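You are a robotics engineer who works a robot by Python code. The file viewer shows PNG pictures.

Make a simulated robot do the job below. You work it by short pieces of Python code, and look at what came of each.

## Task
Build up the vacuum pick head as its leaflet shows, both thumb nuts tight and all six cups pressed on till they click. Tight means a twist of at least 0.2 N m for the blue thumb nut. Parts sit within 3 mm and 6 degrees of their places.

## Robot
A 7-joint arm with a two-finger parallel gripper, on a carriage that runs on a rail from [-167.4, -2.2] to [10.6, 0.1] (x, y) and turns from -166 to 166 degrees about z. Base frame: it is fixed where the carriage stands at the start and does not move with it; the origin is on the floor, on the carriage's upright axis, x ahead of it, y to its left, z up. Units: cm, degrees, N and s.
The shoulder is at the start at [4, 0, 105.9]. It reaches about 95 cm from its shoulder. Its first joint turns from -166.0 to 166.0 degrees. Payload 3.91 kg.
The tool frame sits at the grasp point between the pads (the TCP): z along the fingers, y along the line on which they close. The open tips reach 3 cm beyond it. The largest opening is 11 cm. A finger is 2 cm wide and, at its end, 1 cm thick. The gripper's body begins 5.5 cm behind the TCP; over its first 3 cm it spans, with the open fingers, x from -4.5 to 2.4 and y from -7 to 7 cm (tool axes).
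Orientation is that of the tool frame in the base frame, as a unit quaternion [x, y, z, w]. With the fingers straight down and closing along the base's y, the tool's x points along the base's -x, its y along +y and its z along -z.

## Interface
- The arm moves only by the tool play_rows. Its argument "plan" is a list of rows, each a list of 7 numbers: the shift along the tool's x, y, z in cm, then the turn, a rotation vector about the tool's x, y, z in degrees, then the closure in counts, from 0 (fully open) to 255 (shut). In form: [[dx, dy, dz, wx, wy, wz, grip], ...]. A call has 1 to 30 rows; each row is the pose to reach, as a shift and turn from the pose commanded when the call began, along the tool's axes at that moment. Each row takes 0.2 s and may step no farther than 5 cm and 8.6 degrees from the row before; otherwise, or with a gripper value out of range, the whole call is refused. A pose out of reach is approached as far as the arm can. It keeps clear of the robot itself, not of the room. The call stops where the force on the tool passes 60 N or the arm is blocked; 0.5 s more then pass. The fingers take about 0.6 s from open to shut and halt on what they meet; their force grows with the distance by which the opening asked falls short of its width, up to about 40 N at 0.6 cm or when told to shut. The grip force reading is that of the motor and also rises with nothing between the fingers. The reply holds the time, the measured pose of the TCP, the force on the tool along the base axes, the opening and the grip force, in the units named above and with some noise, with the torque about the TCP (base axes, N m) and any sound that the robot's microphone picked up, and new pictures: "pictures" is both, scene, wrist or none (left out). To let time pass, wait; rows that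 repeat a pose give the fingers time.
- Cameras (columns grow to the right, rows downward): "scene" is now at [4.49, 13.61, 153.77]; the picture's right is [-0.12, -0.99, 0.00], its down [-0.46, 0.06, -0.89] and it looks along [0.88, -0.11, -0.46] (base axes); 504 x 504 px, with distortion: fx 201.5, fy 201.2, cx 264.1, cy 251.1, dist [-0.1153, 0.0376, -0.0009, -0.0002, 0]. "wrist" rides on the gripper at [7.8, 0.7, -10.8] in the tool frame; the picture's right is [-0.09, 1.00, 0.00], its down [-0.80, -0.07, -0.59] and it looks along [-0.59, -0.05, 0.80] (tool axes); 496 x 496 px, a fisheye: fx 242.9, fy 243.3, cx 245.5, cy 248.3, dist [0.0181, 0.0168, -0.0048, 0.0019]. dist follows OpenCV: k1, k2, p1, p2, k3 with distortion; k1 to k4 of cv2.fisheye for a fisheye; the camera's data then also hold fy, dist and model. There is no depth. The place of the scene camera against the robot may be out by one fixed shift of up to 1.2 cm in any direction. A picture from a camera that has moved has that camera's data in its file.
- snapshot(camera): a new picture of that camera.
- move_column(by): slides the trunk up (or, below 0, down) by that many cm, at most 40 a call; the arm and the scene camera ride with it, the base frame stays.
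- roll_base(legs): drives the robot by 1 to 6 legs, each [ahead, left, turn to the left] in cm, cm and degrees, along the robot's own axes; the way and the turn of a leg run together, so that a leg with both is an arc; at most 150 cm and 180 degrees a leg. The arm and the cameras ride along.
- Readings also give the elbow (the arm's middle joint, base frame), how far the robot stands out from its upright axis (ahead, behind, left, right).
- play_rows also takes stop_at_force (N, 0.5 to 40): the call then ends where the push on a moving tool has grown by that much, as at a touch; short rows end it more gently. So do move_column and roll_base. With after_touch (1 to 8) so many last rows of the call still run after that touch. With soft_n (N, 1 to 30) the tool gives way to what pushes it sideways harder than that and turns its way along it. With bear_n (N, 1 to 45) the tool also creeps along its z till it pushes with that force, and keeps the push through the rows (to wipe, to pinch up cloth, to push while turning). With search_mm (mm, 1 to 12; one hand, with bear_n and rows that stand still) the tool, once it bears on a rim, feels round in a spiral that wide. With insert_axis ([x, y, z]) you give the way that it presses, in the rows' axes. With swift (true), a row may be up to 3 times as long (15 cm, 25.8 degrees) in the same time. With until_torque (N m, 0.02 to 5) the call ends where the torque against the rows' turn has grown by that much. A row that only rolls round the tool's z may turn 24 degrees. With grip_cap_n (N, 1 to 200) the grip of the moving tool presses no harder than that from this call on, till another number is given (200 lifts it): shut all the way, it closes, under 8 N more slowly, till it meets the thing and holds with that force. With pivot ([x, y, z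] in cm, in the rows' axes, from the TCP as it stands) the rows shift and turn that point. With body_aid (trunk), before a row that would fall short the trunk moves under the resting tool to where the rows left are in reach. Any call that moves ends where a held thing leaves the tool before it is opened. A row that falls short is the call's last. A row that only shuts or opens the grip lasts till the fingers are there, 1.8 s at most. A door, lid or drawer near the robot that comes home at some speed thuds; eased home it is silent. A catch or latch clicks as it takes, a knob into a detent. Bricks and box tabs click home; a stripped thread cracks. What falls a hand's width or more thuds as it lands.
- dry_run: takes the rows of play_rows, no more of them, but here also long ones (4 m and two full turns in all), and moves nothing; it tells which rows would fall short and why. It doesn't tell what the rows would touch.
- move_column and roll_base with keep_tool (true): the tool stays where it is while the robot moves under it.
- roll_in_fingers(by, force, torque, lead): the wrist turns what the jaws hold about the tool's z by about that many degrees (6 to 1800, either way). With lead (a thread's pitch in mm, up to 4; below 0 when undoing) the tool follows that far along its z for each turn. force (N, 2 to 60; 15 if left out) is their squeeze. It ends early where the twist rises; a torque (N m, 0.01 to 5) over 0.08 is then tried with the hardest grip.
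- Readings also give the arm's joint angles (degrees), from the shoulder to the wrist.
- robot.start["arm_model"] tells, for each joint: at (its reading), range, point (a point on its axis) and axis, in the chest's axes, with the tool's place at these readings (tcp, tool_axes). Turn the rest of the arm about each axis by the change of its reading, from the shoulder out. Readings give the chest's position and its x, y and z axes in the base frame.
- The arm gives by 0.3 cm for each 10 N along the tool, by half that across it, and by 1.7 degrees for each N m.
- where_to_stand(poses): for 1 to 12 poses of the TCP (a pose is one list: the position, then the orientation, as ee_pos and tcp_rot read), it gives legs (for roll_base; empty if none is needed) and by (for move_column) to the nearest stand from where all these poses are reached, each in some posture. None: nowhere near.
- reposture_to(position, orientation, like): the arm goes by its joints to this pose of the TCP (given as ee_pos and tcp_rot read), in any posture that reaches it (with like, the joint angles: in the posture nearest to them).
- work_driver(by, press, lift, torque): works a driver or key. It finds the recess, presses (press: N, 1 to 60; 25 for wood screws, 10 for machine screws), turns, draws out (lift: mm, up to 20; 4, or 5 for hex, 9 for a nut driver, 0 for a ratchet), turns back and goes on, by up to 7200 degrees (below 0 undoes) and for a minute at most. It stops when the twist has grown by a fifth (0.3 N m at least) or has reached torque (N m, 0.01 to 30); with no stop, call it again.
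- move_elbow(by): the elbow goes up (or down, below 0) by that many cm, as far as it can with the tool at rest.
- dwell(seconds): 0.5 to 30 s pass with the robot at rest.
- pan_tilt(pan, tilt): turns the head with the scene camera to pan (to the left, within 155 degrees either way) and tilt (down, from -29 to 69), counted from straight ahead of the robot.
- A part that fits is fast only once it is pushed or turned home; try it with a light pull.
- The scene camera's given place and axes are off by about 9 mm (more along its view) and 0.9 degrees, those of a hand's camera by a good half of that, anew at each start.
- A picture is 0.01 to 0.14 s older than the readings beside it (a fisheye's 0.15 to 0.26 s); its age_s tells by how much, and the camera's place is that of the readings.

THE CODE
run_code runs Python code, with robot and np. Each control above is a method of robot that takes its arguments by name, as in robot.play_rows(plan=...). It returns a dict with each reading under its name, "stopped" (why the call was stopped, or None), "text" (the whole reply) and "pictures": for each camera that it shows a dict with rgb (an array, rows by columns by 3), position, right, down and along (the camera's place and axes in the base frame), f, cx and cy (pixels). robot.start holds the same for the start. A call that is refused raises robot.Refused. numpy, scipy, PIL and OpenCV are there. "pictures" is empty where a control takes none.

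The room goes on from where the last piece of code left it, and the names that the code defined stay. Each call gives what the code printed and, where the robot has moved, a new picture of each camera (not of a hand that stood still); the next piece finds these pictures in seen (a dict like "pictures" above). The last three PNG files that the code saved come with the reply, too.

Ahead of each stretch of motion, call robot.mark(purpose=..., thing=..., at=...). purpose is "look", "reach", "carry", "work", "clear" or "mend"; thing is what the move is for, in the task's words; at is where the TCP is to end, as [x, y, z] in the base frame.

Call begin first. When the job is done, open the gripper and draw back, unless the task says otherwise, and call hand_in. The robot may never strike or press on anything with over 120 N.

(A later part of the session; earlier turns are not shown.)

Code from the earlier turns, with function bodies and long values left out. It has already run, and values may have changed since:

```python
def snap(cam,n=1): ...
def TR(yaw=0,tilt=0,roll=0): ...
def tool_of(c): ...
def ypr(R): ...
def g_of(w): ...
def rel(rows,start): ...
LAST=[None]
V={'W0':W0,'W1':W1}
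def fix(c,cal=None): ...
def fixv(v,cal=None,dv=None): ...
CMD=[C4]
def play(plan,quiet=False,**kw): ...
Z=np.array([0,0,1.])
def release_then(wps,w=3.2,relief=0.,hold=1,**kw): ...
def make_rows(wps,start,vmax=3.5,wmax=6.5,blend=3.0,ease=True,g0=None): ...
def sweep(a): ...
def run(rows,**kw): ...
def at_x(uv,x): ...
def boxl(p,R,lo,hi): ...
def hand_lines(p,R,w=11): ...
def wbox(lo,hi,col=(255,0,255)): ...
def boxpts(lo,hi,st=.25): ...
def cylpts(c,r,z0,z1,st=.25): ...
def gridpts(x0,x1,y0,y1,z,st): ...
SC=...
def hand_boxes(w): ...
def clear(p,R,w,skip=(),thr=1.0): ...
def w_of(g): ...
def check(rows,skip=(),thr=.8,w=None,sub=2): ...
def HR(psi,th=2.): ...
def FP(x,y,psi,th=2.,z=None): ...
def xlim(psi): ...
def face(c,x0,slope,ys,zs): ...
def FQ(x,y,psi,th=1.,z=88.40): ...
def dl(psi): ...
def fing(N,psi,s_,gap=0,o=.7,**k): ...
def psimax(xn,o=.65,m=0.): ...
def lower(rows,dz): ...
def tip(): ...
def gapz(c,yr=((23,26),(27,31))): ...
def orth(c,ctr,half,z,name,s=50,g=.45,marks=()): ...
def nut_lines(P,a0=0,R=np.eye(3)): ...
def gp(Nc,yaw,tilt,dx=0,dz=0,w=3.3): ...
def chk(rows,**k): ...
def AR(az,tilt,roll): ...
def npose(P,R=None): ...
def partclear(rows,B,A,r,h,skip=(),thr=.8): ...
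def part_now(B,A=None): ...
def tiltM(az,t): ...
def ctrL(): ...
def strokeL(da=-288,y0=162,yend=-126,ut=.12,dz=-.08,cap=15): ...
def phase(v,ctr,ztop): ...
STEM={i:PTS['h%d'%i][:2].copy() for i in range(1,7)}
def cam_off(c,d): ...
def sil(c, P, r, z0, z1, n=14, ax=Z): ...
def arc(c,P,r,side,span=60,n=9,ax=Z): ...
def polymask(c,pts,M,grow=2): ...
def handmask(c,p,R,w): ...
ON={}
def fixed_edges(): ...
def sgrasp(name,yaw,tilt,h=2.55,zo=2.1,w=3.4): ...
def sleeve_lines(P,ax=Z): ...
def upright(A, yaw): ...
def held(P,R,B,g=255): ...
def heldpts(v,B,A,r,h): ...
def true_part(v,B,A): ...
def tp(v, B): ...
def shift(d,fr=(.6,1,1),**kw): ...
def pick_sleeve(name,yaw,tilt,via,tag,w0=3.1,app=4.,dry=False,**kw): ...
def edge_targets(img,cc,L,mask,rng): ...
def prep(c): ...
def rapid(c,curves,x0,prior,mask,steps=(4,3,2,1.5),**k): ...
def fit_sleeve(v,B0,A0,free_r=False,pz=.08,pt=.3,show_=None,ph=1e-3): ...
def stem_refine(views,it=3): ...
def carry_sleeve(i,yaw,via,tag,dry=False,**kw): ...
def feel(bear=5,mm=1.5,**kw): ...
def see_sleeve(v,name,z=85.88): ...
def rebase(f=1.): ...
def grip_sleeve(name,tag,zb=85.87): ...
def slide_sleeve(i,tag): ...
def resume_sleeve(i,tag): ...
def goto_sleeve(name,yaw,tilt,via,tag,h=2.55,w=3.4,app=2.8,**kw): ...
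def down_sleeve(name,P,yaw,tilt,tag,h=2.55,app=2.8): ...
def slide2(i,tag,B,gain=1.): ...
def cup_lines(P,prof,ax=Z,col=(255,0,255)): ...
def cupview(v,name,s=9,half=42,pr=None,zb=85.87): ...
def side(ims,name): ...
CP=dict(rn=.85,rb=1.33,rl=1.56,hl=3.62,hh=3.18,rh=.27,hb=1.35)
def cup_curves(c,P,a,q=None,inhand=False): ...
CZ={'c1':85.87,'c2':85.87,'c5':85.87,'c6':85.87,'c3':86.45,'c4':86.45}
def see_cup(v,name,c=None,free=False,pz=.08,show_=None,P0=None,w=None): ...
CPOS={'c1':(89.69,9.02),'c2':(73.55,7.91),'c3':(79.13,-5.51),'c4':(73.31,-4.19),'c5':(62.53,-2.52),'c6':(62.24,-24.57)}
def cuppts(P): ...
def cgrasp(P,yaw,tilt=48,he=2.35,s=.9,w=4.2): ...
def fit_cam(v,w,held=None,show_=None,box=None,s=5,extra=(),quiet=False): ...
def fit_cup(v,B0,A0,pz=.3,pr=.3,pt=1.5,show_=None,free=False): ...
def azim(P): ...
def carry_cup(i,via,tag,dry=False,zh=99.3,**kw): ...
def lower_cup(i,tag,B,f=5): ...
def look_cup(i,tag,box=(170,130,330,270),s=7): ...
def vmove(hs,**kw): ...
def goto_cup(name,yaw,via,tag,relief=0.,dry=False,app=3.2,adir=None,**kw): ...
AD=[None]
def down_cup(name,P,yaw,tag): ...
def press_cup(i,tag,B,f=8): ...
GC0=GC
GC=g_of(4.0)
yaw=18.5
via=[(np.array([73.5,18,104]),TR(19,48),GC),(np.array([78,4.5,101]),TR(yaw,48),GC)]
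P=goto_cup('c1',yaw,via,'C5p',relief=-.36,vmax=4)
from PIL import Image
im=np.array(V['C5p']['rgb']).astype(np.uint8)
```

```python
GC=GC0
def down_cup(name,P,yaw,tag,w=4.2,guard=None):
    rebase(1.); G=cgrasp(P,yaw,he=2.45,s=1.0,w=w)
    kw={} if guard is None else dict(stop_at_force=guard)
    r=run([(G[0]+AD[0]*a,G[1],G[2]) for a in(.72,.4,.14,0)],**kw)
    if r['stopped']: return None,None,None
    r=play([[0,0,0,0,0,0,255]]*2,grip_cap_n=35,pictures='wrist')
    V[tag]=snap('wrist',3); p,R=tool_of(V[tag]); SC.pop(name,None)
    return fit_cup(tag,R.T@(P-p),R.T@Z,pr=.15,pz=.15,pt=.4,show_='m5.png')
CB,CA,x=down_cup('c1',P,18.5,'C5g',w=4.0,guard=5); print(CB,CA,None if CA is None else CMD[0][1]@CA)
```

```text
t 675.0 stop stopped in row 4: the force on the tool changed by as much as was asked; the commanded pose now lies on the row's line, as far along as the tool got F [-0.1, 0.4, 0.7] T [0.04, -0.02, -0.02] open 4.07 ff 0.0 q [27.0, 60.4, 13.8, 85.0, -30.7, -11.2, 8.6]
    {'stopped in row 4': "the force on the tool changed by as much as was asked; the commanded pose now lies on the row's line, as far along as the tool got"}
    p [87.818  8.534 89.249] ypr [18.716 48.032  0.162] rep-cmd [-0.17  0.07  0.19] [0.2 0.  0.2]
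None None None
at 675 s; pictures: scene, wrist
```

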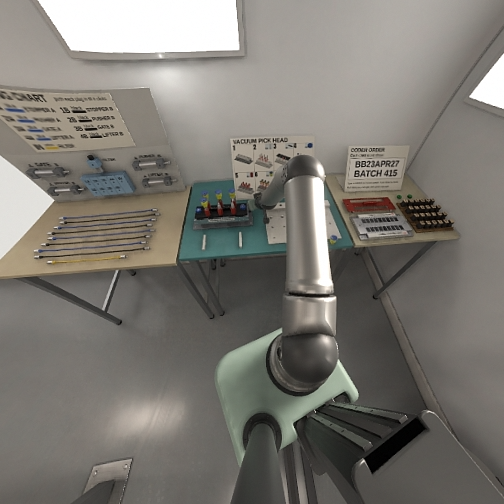

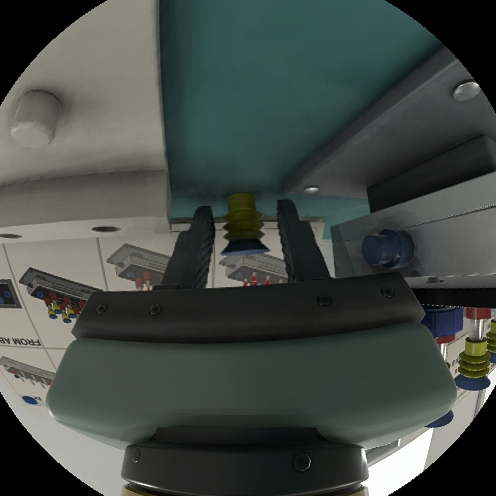

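```python
V['C5s']=snap('wrist',3); p,R=tool_of(V['C5s'])
Bs,As,x=fit_cup('C5s',R.T@(P-p),R.T@Z,pr=.2,pz=.15,pt=.2,show_='m5.png'); print(Bs,As)
check([(p,R,g_of(4.07))],thr=1.5)
im=np.array(V['C5s']['rgb']).astype(np.uint8)
Image.fromarray(im[160:330,130:440]).resize((1240,680),Image.BICUBIC).save('m2.png')
```

```text
C5s cup [-0.129 -0.018  0.003 -0.023  0.047 -0.     0.     0.   ] 74 0.33 sd [0.11 0.02 0.02 0.19 0.2 ] bottom [89.92  9.09 86.02]
[ 0.955 -0.159  3.772] [-0.743  0.003 -0.669]
tip-/c1 0.37@0  tip+/c1 0.64@0  fin-/rack 0.69@0  fin-/c1 0.70@0  black/block 0.71@0  tip-/table 0.71@0  tip+/table 0.74@0  black/plate 0.88@0  fin+/c1 0.94@0  fin+/block 0.97@0  tip-/rack 1.20@0  tip+/base 1.29@0  black/nut1 1.38@0  cam/tray 1.39@0
at 675 s; pictures: m5.png, m2.png
```

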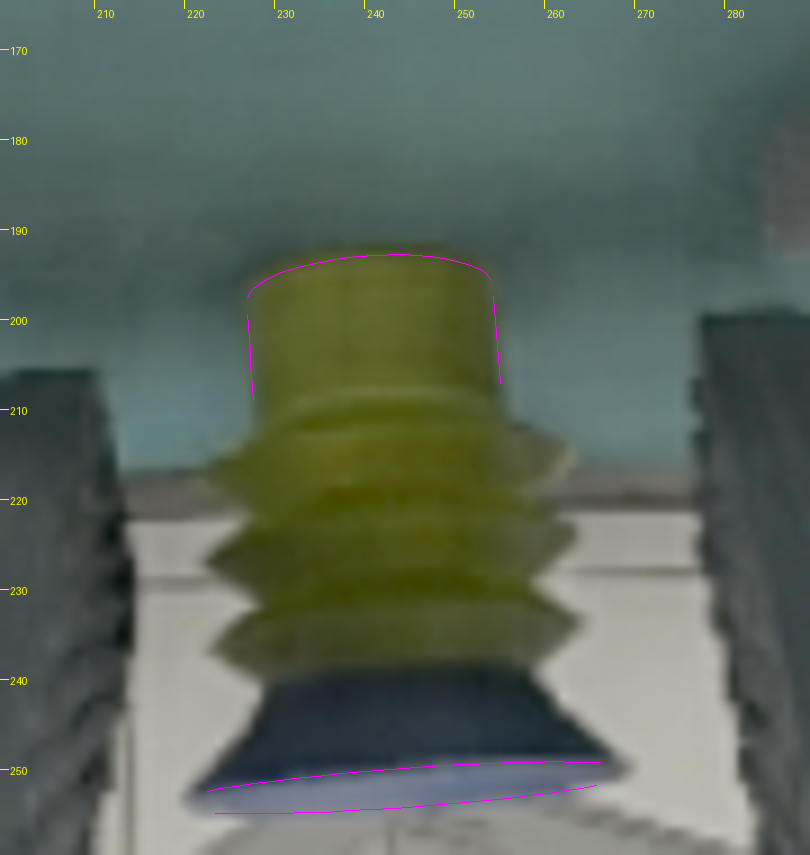

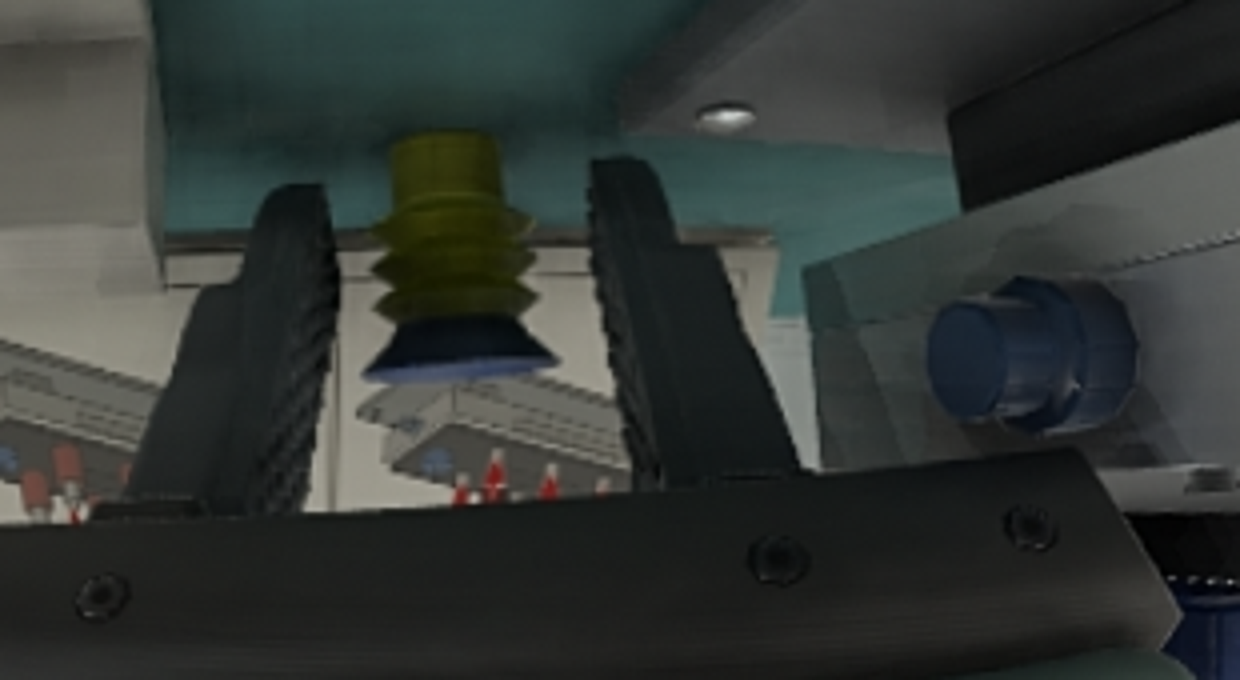

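```python
r=play([[0,0,0,0,0,0,255]]*2,grip_cap_n=35,pictures='wrist')
V['C5g']=snap('wrist',3); SC.pop('c1',None)
CB,CA,x=fit_cup('C5g',np.array([Bs[0],0,Bs[2]]),As,pr=.12,pz=.15,pt=.4,show_='m5.png'); print(CB,CA,CMD[0][1]@CA)
b0=CMD[0][0]+CMD[0][1]@CB; print(b0)
via=[(b0+[-.8,-1.2,6],CMD[0][1]),((83,6.5,100.3),upright(CA,18.5)),((75.0,15,100.6),None),((76.3,23.3,100.3),None)]
carry_cup(2,via,'C5h',dry=True,vmax=4,zh=99.2)
```

```text
t 676.0 stop None F [0.0, -0.4, 1.4] T [0.04, 0.11, 0.04] open 2.43 ff 31.1 q [27.0, 60.4, 13.6, 85.3, -30.5, -11.7, 8.6]
    {'mean force': [-0.15, 0.5, 0.86]}
    p [87.723  8.501 89.098] ypr [18.715 48.2    0.137] rep-cmd [-0.09 -0.03 -0.15] [-0.   0.2 -0. ]
C5g cup [ 0.034  0.045  0.132  0.199 -0.081 -0.    -0.     0.   ] 74 0.31 sd [0.09 0.02 0.02 0.34 0.37] bottom [89.79  9.26 86.  ]
[0.839 0.048 3.705] [-0.746  0.001 -0.666] [0.003 0.    1.   ]
[89.876  9.293 86.147]
all clear
part: {'s2': (0.57, 13)}
14
every row is in reach
at 676 s; pictures: scene, wrist, m5.png
```

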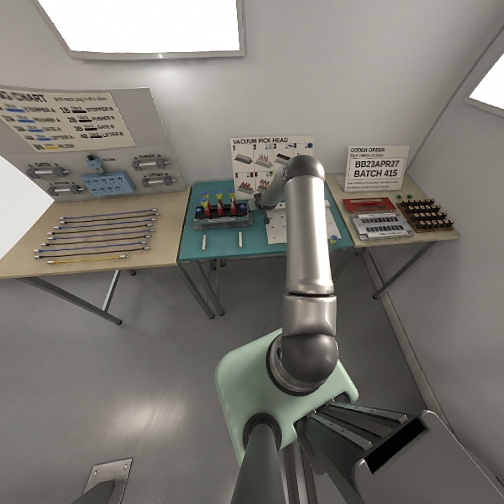

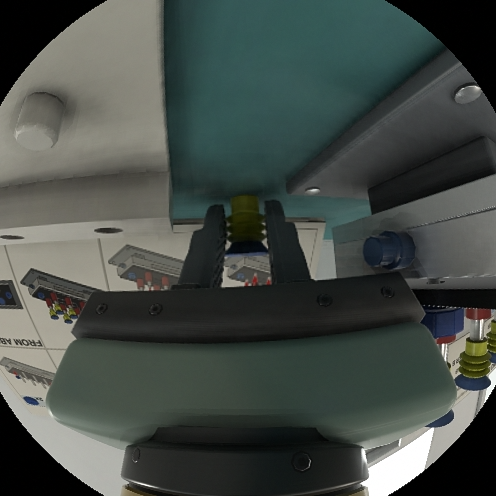

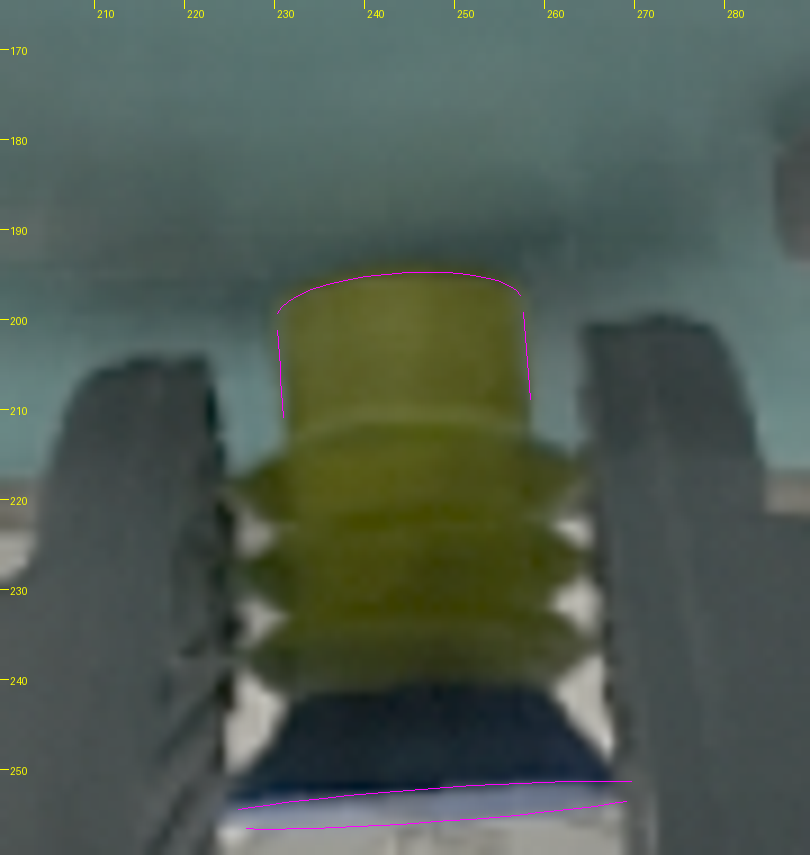

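```python
via=[(b0+[-.3,-.8,6],CMD[0][1]),((83,6.5,100.3),upright(CA,18.5)),((75.0,15,100.6),None),((76.3,23.3,100.3),None)]
P,B2,A2=carry_cup(2,via,'C5h',vmax=4,zh=99.2)
c=fixv('C5h')
for j in (3,4,5,6):
    try: see_cup('C5h','cup%d'%j,P0=np.array([*STEM[j],97.9]),pz=.4,show_='m6.png' if j==3 else None)
    except Exception as e: print(j,e)
```

```text
all clear
part: {'s2': (0.57, 13)}
14
every row is in reach
t 679.2 stop None F [-0.9, -0.4, 0.1] T [-0.01, -0.01, -0.01] open 2.43 ff 31.6 q [-1.8, 36.9, -2.0, 105.7, -3.9, -10.7, 4.8]
    {'mean force': [0.58, -0.33, -0.17]}
    p [ 76.747  24.273 102.204] ypr [20.036 48.183  0.129] rep-cmd [ 0.26  0.08 -0.09] [-0.1 -0.   0. ]
C5h cup [-0.002  0.025 -0.025  0.033 -0.012 -0.    -0.     0.   ] 74 0.41 sd [0.02 0.02 0.01 0.15 0.15] bottom [78.78 25.1  99.08]
C5h cam off [-0.16 -0.04 -0.12 -0.    0.01 -0.  ] 235 0.5 sd [0.04 0.03 0.04]
true [78.622 25.065 98.957] [ 0.001 -0.     1.   ] stem [78.533 25.001] off [0.09 0.06]
C5h cup3 [78.37 31.03 97.78]  71 0.34
C5h cup4 [83.54 19.03 97.61]  76 0.34
C5h cup5 [82.97 24.99 98.39]  41 5.83
C5h cup6 [83.85 31.31 97.45]  44 0.48
at 679 s; pictures: scene, wrist, m5.png, m6.png
```

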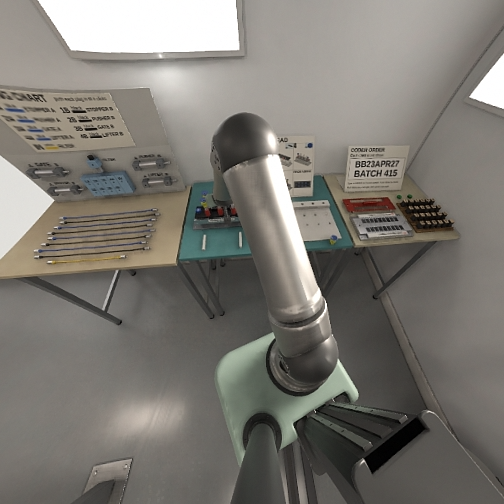

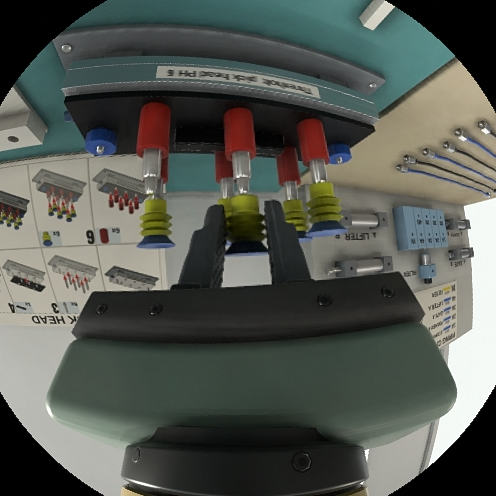

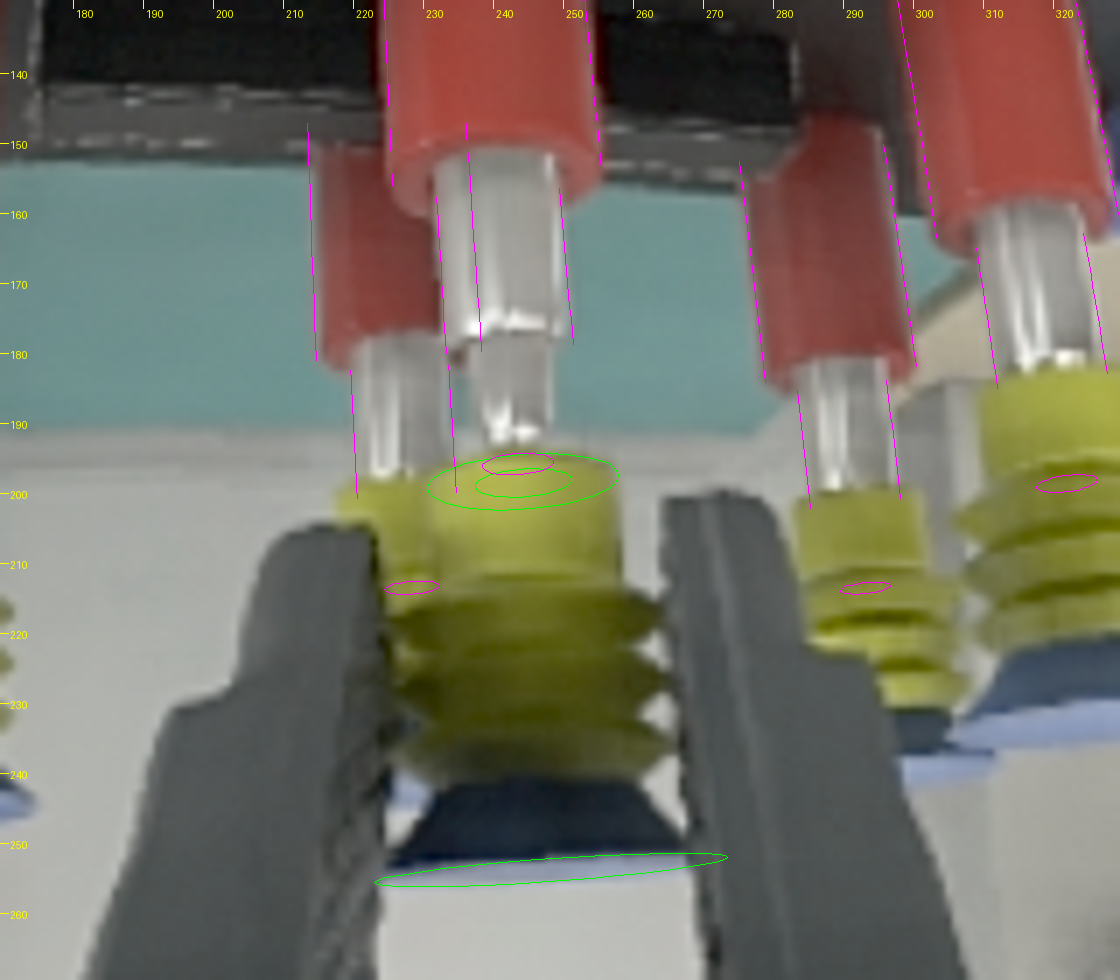

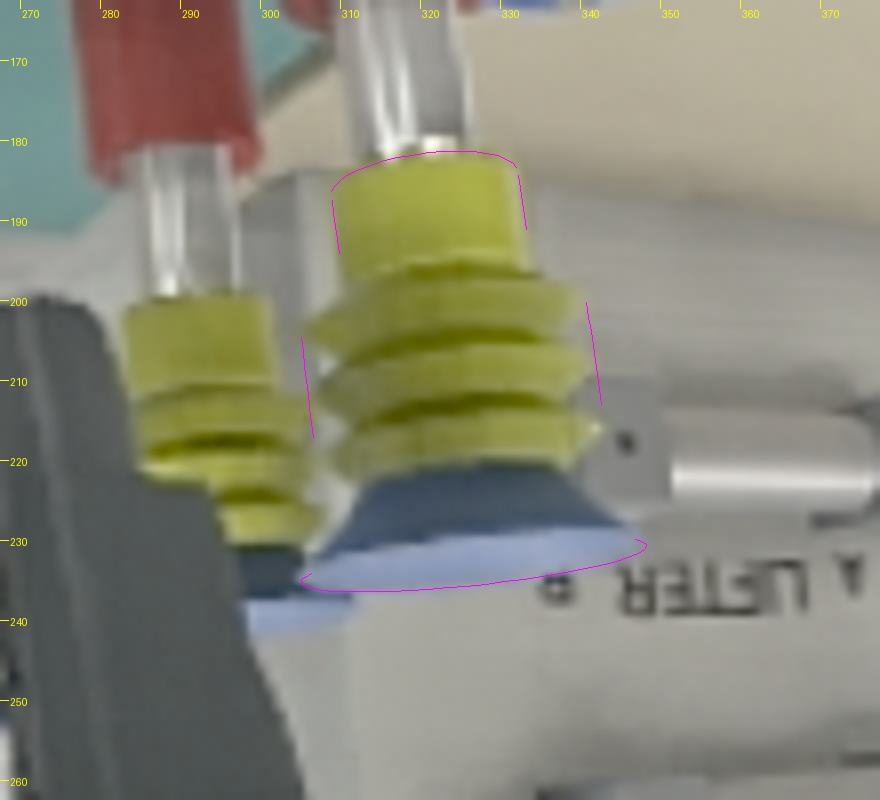

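```python
def pull_check(r,tgt=3.):
    f=r['wrist_force'][2]; tot=0
    up=.027*(max(f,0)+tgt)+.03
    for k in range(3):
        r2=vmove([up*.7,up,up,up,up],pictures='wrist'); tot+=up; m=r2['mean force'][2]
        if m<-1.8 or r2.get('heard'): break
        up=min(.027*(m+tgt),.1)
    return r2,tot
def press_cup(i,tag,B,f=8):
    P,a=true_part(tag,B,CA); d=np.r_[STEM[i]-P[:2],0]; p0=CMD[0][0]+d; print('true',P,'corr',d)
    robot.mark(purpose='work',thing='cup: press it on till it clicks, then a light pull',at=[float(x) for x in p0-Z*(P[2]-97.8)])
    zs=[z for z in(99.6,99.3) if z<P[2]-.15]+[min(P[2]-.03,99.1)]; zs+=[z for z in(98.92,98.7,98.45,98.2,97.95,97.75,97.55,97.35,97.15,97.0) if z<zs[-1]-.08]
    r=run([(p0-Z*(P[2]-z),CMD[0][1],255) for z in zs],stop_at_force=f,pictures='wrist')
    Pn,B2,A2=look_cup(i,tag+'i'); heard=r.get('heard')
    if heard and 'snap' in heard and r['stopped']:
        r2,tot=pull_check(r); Pm,_,_=look_cup(i,tag+'k'); ok=r2['mean force'][2]<-1.8 and not r2.get('heard')
        print('heard',heard,r2.get('heard'),'pull',r2['mean force'],'up',tot,'holds',ok); UP[0]=tot; return ok
    print('no snap/stop; heard',heard); return False
UP=[0]
ok=press_cup(2,'C5h',B2); print(ok)
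```

```text
true [78.622 25.065 98.957] corr [-0.089 -0.064  0.   ]
t 681.7 stop stopped in row 10: the force on the tool changed by as much as was asked; the commanded pose now lies on the row's line, as far along as the tool got F [2.9, 2.3, 0.6] T [-0.09, -0.21, -0.01] open 2.45 ff 30.1 q [-2.5, 38.4, -2.8, 106.2, -3.4, -13.4, 4.5]
    {'heard': 'snap', 'stopped in row 10': "the force on the tool changed by as much as was asked; the commanded pose now lies on the row's line, as far along as the tool got"}
    p [ 76.655  24.258 100.877] ypr [20.449 48.823 -0.433] rep-cmd [0.26 0.13 0.54] [ 0.3  0.6 -0.5]
C5hi cup [-0.003 -0.013 -0.011  0.01  -0.008  0.    -0.     0.   ] 74 0.29 sd [0.02 0.02 0.01 0.15 0.15] bottom [78.74 25.04 97.79]
C5hi cam off [-0.1  -0.01 -0.1  -0.    0.01 -0.01] 216 0.52 sd [0.05 0.03 0.05]
true [78.642 25.033 97.688] [-0.012  0.002  1.   ] stem [78.533 25.001] off [0.11 0.03]
t 682.7 stop None F [4.6, 1.6, -3.5] T [-0.05, -0.16, 0.01] open 2.45 ff 30.2 q [-2.4, 38.3, -2.6, 106.1, -3.5, -13.0, 4.6]
    {'mean force': [2.95, 1.67, -3.73]}
    p [ 76.675  24.311 100.795] ypr [20.473 48.602 -0.379] rep-cmd [ 0.02  0.05 -0.21] [ 0.  -0.2  0.1]
C5hk cup [-0.002 -0.017 -0.012 -0.006 -0.011  0.    -0.     0.   ] 74 0.23 sd [0.02 0.02 0.01 0.15 0.15] bottom [78.75 25.09 97.7 ]
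C5hk cam off [-0.09 -0.06 -0.06 -0.    0.   -0.01] 220 0.46 sd [0.05 0.03 0.05]
true [78.667 25.036 97.648] [-0.008  0.003  1.   ] stem [78.533 25.001] off [0.13 0.03]
heard snap None pull [2.95, 1.67, -3.73] up 0.12719999999999998 holds True
True
at 683 s; pictures: scene, wrist, m5.png
```

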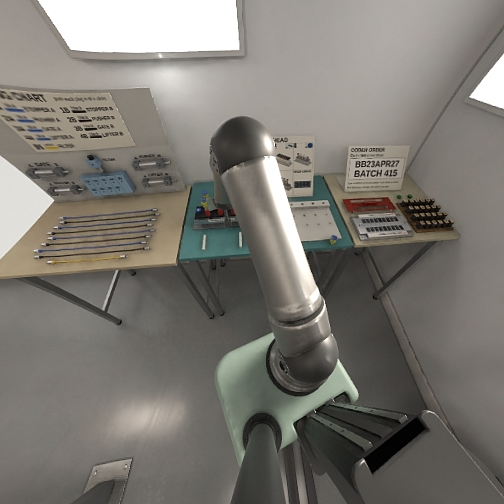

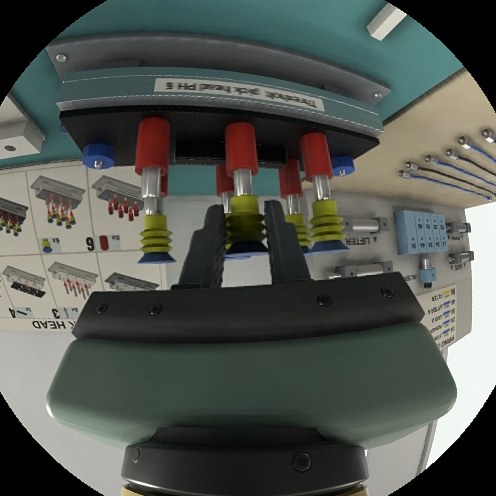

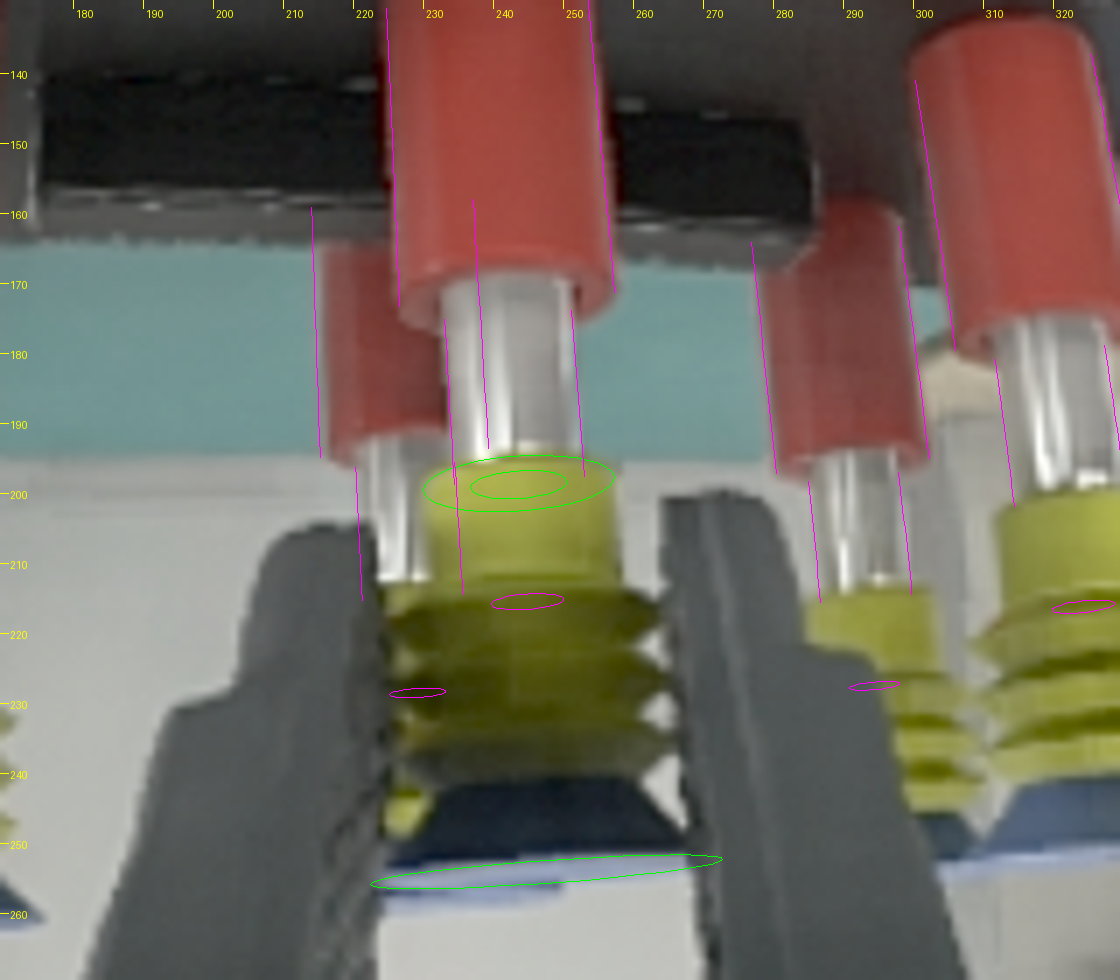

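```python
ON[2]=2; SC['cup2']=cuppts((*STEM[2],97.8))
for j in (3,4): see_cup('C5hk','cup%d'%j,P0=np.array([*STEM[j],97.8]),pz=.4)
p,R=CMD[0]; p=p-Z*UP[0]
Rg=upright(np.array([-.743,0,-.669]),azim(STEM[3])); print(ypr(Rg))
G3=held((*STEM[3],97.85),Rg,np.array([.9,0,3.65])); print(G3[0])
pre=G3[0]-Rg[:,2]*3.6
wp=[(p-R[:,2]*4.2,R,g_of(4.0)),(G3[0]-Rg[:,2]*4.6,Rg,g_of(4.0)),(pre,Rg,g_of(4.0))]
rows=make_rows(wp,(p,R),g0=g_of(4.0),vmax=3,blend=1.0); check(rows+[(G3[0],Rg,g_of(4.0))],thr=1.2); print(len(rows),robot.dry_run(plan=rel(rows+[G3],CMD[0]))['text'])
for r_ in rows: print(np.round(r_[0],2))
```

```text
C5hk cup3 [78.83 31.31 97.61]  77 0.47
C5hk cup4 [83.39 19.03 97.66]  74 0.49
[24.855 48.    -0.   ]
[ 76.493  30.125 100.961]
fin-/cup2 0.42@7  tip-/cup2 0.54@3  tip+/cup2 0.55@0  tip+/cup3 0.63@7  tip-/cup3 0.64@7  fin+/cup3 0.79@7  fin-/cup3 0.80@7
7 every row is in reach
[ 75.86  23.97 101.62]
[ 74.27  23.4  103.09]
[ 73.58  25.15 103.78]
[ 73.46  27.39 103.95]
[ 73.52  28.67 103.91]
[ 73.91  28.93 103.52]
[ 74.07  29.   103.37]
at 683 s; pictures: scene, wrist
```

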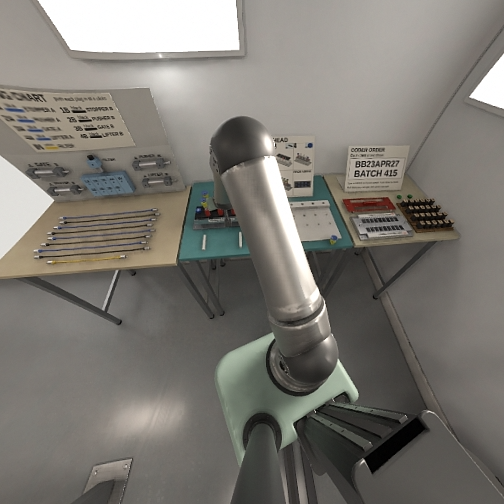

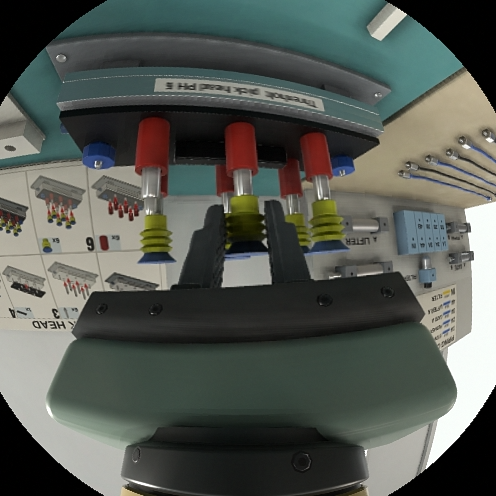

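```python
Rg=TR(19,48); W=3.9
G3=held((*STEM[3],97.85),Rg,np.array([.9,0,3.65])); pre=G3[0]-Rg[:,2]*3.6
wp=[(p-R[:,2]*4.4,R,g_of(W)),(G3[0]-Rg[:,2]*4.8,Rg,g_of(W)),(pre,Rg,g_of(W))]
rows=make_rows(wp,(p,R),g0=g_of(W),vmax=3,blend=1.0); check(rows+[(G3[0],Rg,g_of(W))],thr=1.2); t=robot.dry_run(plan=rel(rows+[G3],CMD[0]))['text']; print(len(rows),t)
if 'every row' in t:
    robot.mark(purpose='mend',thing='cup on stem 3 that popped loose: grip it again',at=[float(x) for x in G3[0]])
    r=release_then(wp,w=W,relief=-UP[0],hold=2,vmax=3,blend=1.0)
    V['M3p']=snap('wrist',3); fit_cam('M3p',W,None) if False else None
    P=see_cup('M3p','cup3',P0=np.array([*STEM[3],97.85]),pz=.3,show_='m6.png')
```

```text
tip+/cup2 0.51@0  tip-/cup2 0.58@0  tip-/cup3 0.59@8  tip+/cup3 0.59@8  fin-/cup2 0.68@8  fin-/cup3 0.76@8  fin+/cup3 0.76@8
8 every row is in reach
t 685.4 stop None F [-0.4, -0.5, 0.6] T [0.01, 0.05, -0.02] open 3.83 ff 0.1 q [-17.5, 35.5, -12.9, 106.5, 6.8, -8.3, 4.1]
    {'mean force': [0.18, 0.01, -0.11]}
    p [ 73.643  29.424 103.385] ypr [19.    47.484 -0.159] rep-cmd [-0.24 -0.03  0.02] [-0.  -0.5 -0.2]
M3p cup3 [78.44 31.04 97.83]  72 0.23
at 685 s; pictures: scene, wrist, m6.png
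```

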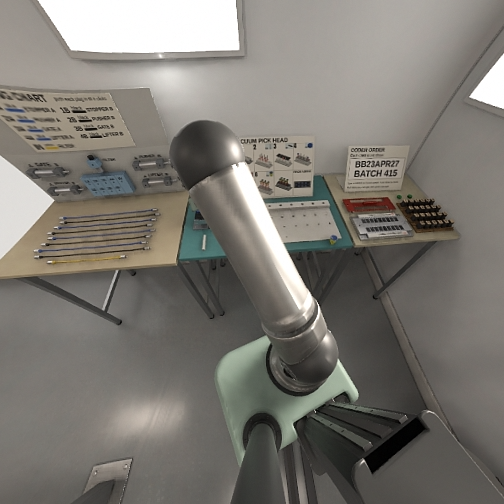

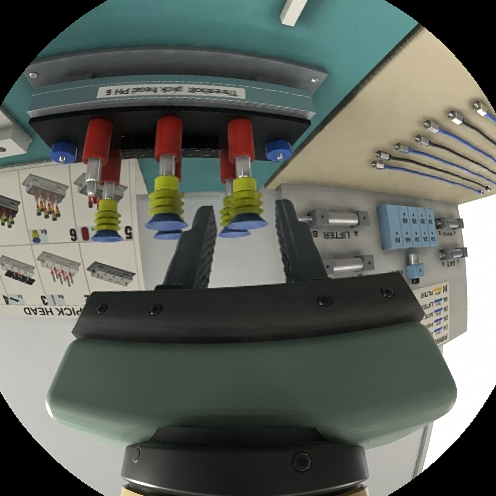

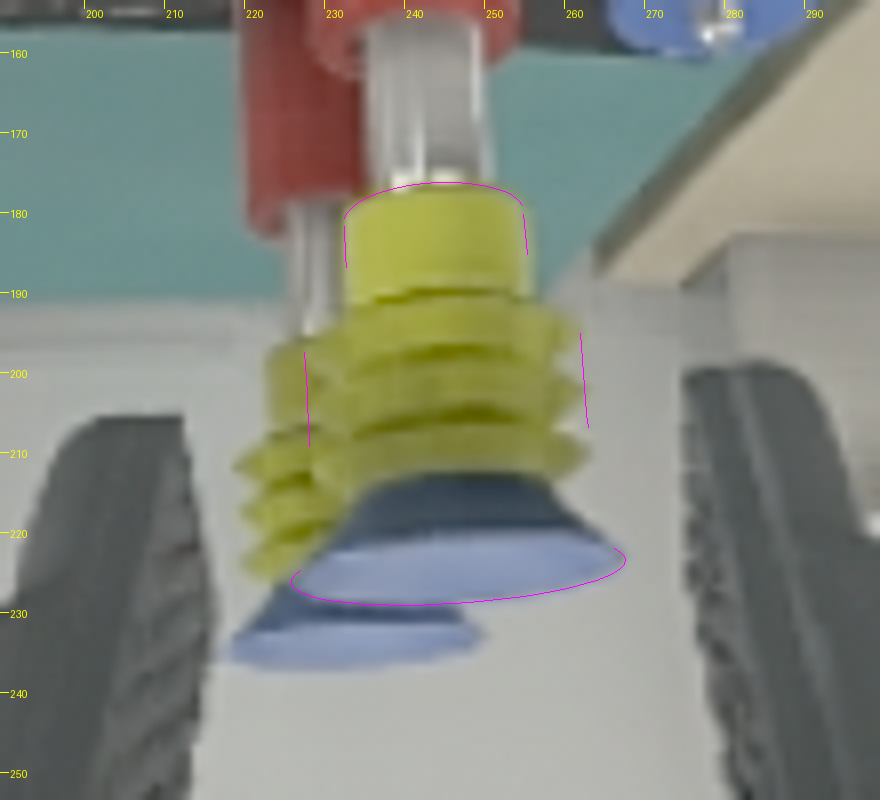

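```python
def cupz(v,j,w,z0=97.8,c=None):
    c=fixv(v) if c is None else c; p,R=tool_of(V[v]); M=handmask(fix(V[v],None),p,R,w); P0=np.array([*STEM[j],z0])
    def curves(x): return c,cup_curves(c,P0+x[:3],Z,CP)
    x,inf=rapid(c,curves,np.zeros(3),np.r_[.03,.03,.4],M,steps=(4,3,2,1.5)); print(v,j,np.round(P0+x,2),inf['n'],inf['med']); return P0+x
for v,w in (('M3p',3.83),('C5hk',2.45),('C5h',2.45)):
    for j in (2,3,4,5,6): 
        try: cupz(v,j,w)
        except Exception as e: print(e)
im=np.array(V['M3p']['rgb']).astype(np.uint8)
Image.fromarray(im[110:260,50:300]).resize((1500,900),Image.BICUBIC).save('m2.png')
```

```text
M3p 2 [78.53 25.01 97.73] 69 0.32
M3p 3 [78.41 31.02 97.84] 72 0.2
M3p 4 [83.46 19.02 97.71] 78 0.34
M3p 5 [83.32 25.06 97.72] 59 0.59
M3p 6 [83.21 31.08 97.74] 57 0.33
C5hk 2 [78.53 25.   97.68] 43 0.27
C5hk 3 [78.42 31.02 97.67] 73 0.71
C5hk 4 [83.45 19.02 97.65] 74 0.52
C5hk 5 [83.32 25.05 97.67] 30 0.73
C5hk 6 [83.22 31.06 97.64] 38 0.63
C5h 2 [78.53 25.   97.88] 27 0.96
C5h 3 [78.4  31.02 97.78] 72 0.41
C5h 4 [83.46 19.03 97.63] 75 0.36
C5h 5 [83.32 25.07 97.61] 28 0.47
C5h 6 [83.22 31.07 97.66] 43 0.4
at 685 s; pictures: m2.png
```

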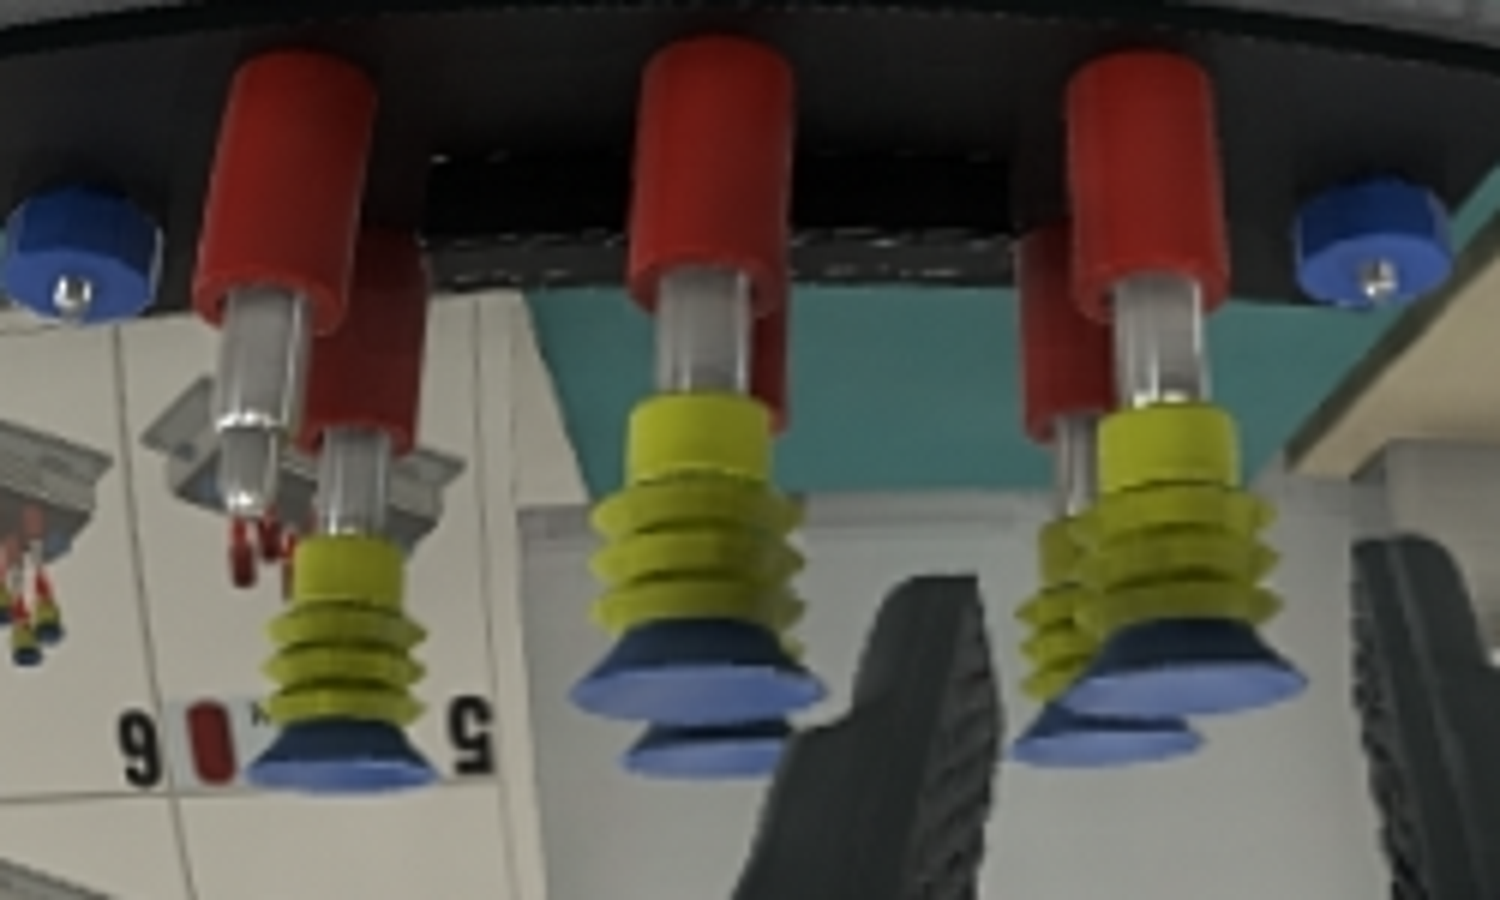

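```python
rebase(1.)
P=np.array([*STEM[3],97.84]); G3=held(P,Rg,np.array([.9,0,3.65])); ad=-Rg[:,2]*3.6
r=run([(G3[0]+ad*a,Rg,g_of(W)) for a in(.72,.42,.15,0)])
V['M3s']=snap('wrist',3); p,R=tool_of(V['M3s'])
Bs,As,x=fit_cup('M3s',R.T@(P-p),R.T@Z,pr=.1,pz=.15,pt=.2,show_='m5.png'); print(Bs,As)
```

```text
t 686.6 stop None F [0.4, -0.1, 0.4] T [-0.04, -0.01, 0.0] open 3.83 ff 0.1 q [-14.6, 41.0, -10.5, 100.7, 6.0, -8.4, 4.6]
    p [ 76.509  30.176 100.857] ypr [18.423 47.646  0.491] rep-cmd [ 0.1  -0.15 -0.09] [-0.6 -0.4  0.5]
M3s cup [ 0.032 -0.022 -0.147 -0.054  0.011 -0.     0.    -0.   ] 73 0.39 sd [0.07 0.02 0.02 0.19 0.2 ] bottom [78.45 31.   97.69]
[0.923 0.14  3.685] [-0.738  0.006 -0.674]
at 687 s; pictures: scene, wrist, m5.png
```

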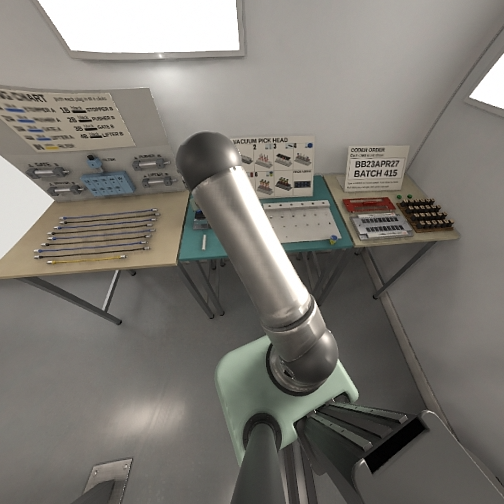

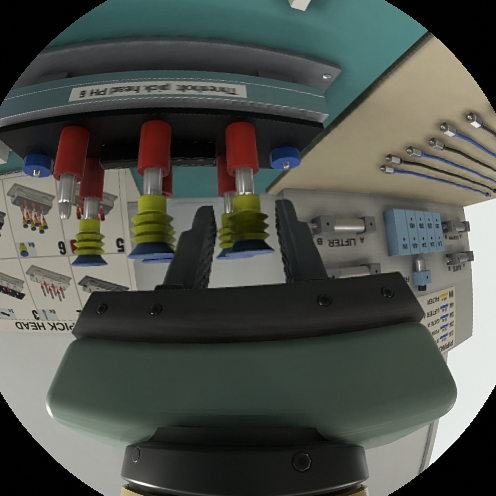

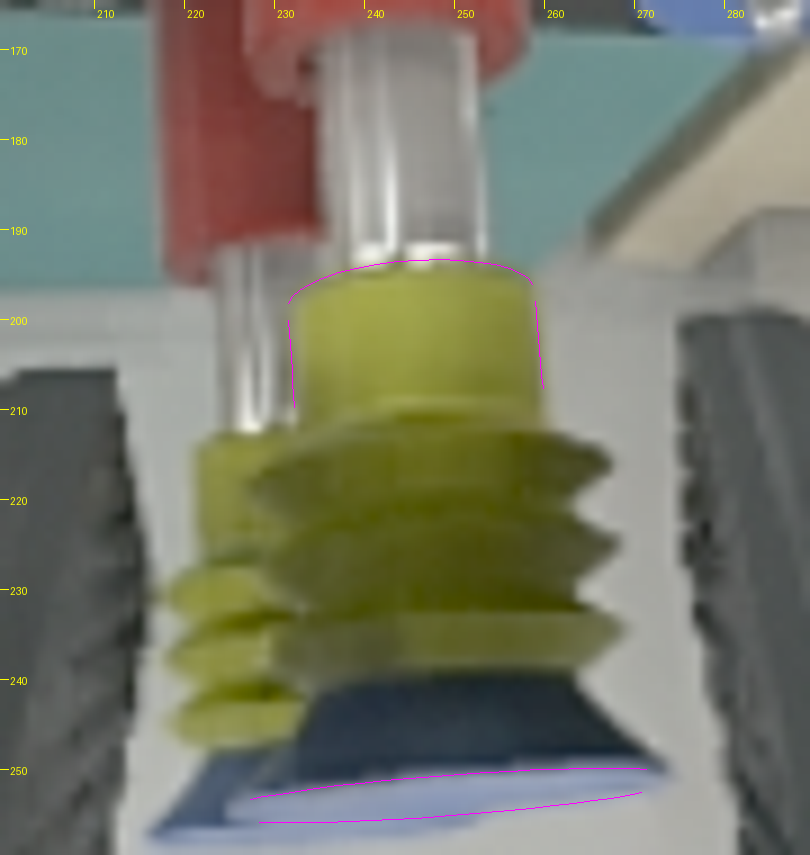

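```python
r=play([[0,.11,0,0,0,0,255]]*2,grip_cap_n=35,pictures='wrist')
V['M3g']=snap('wrist',3); CB,CA,x=fit_cup('M3g',np.array([Bs[0],0,Bs[2]]),As,pr=.05,pz=.15,pt=.3); print(CB,CA)
robot.mark(purpose='mend',thing='cup on stem 3: press it home till it clicks, then a light pull',at=[float(x) for x in CMD[0][0]-Z*.15])
r=vmove([-.12,-.25,-.38,-.5,-.62,-.74],stop_at_force=8,pictures='wrist')
look_cup(3,'M3i')
if r['stopped'] and 'snap' in str(r.get('heard')):
    r2,tot=pull_check(r); UP[0]=tot; look_cup(3,'M3k'); print(r2.get('heard'),r2['mean force'],tot)
```

```text
t 687.4 stop None F [1.0, 0.3, 0.0] T [-0.02, -0.01, 0.0] open 2.45 ff 30.5 q [-14.8, 41.0, -10.6, 100.8, 6.1, -8.4, 4.6]
    p [ 76.539  30.189 100.814] ypr [18.605 47.668  0.286] rep-cmd [ 0.16 -0.24 -0.14] [-0.4 -0.3  0.3]
M3g cup [ 0.001 -0.021  0.118 -0.117  0.021  0.001  0.    -0.   ] 74 0.54 sd [0.05 0.03 0.02 0.28 0.29] bottom [78.54 30.86 97.77]
[ 0.833 -0.021  3.609] [-0.737  0.006 -0.676]
t 689.1 stop stopped in row 6: the force on the tool changed by as much as was asked; the commanded pose now lies on the row's line, as far along as the tool got F [-0.8, -0.2, -0.1] T [0.03, -0.06, 0.02] open 2.44 ff 31.2 q [-14.8, 41.1, -10.7, 100.8, 6.2, -8.6, 4.6]
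    {'heard': 'snap', 'stopped in row 6': "the force on the tool changed by as much as was asked; the commanded pose now lies on the row's line, as far along as the tool got"}
    p [ 76.418  30.347 100.763] ypr [18.484 47.716  0.476] rep-cmd [ 0.04 -0.08  0.55] [-0.5 -0.3  0.5]
M3i cup [ 0.001  0.006 -0.001 -0.    -0.001  0.    -0.    -0.   ] 74 0.34 sd [0.02 0.03 0.01 0.15 0.15] bottom [78.42 31.03 97.72]
M3i cam off [-0.06 -0.04 -0.04  0.    0.   -0.01] 208 0.43 sd [0.04 0.03 0.04]
true [78.353 30.984 97.674] [-0.004 -0.001  1.   ] stem [78.408 31.012] off [-0.06 -0.03]
t 690.1 stop None F [-2.3, 0.2, -0.8] T [0.01, 0.0, -0.02] open 2.44 ff 31.4 q [-14.7, 41.1, -10.6, 100.7, 6.1, -8.4, 4.6]
    {'mean force': [-2.32, -0.26, 0.26]}
    p [ 76.413  30.167 100.801] ypr [18.419 47.535  0.562] rep-cmd [-0.01 -0.18 -0.07] [-0.1 -0.2  0.1]
t 691.2 stop None F [-4.4, -0.8, 0.3] T [0.0, -0.03, 0.01] open 2.44 ff 31.7 q [-14.8, 41.1, -10.7, 100.6, 6.2, -8.3, 4.6]
    {'mean force': [-3.09, -1.42, -0.1]}
    p [ 76.422  30.18  100.802] ypr [18.445 47.452  0.495] rep-cmd [ 0.   -0.17 -0.16] [-0.  -0.3  0. ]
t 692.3 stop None F [-3.6, -1.1, 0.1] T [0.02, -0.03, 0.01] open 2.44 ff 31.7 q [-14.8, 41.1, -10.7, 100.6, 6.2, -8.2, 4.6]
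    {'mean force': [-2.59, -1.34, 0.08]}
    p [ 76.518  30.339 100.834] ypr [18.429 47.458  0.403] rep-cmd [ 0.1  -0.01 -0.21] [-0.1 -0.3 -0.1]
M3k cup [ 0.002  0.025 -0.001  0.005 -0.001 -0.    -0.    -0.   ] 74 0.28 sd [0.02 0.02 0.01 0.15 0.15] bottom [78.5  31.03 97.78]
M3k cam off [-0.1  -0.02 -0.13 -0.    0.01 -0.  ] 206 0.43 sd [0.04 0.03 0.05]
true [78.396 31.013 97.652] [0.    0.002 1.   ] stem [78.408 31.012] off [-0.01  0.  ]
None [-2.59, -1.34, 0.08] 0.27731999999999996
at 692 s; pictures: scene, wrist, m5.png
```

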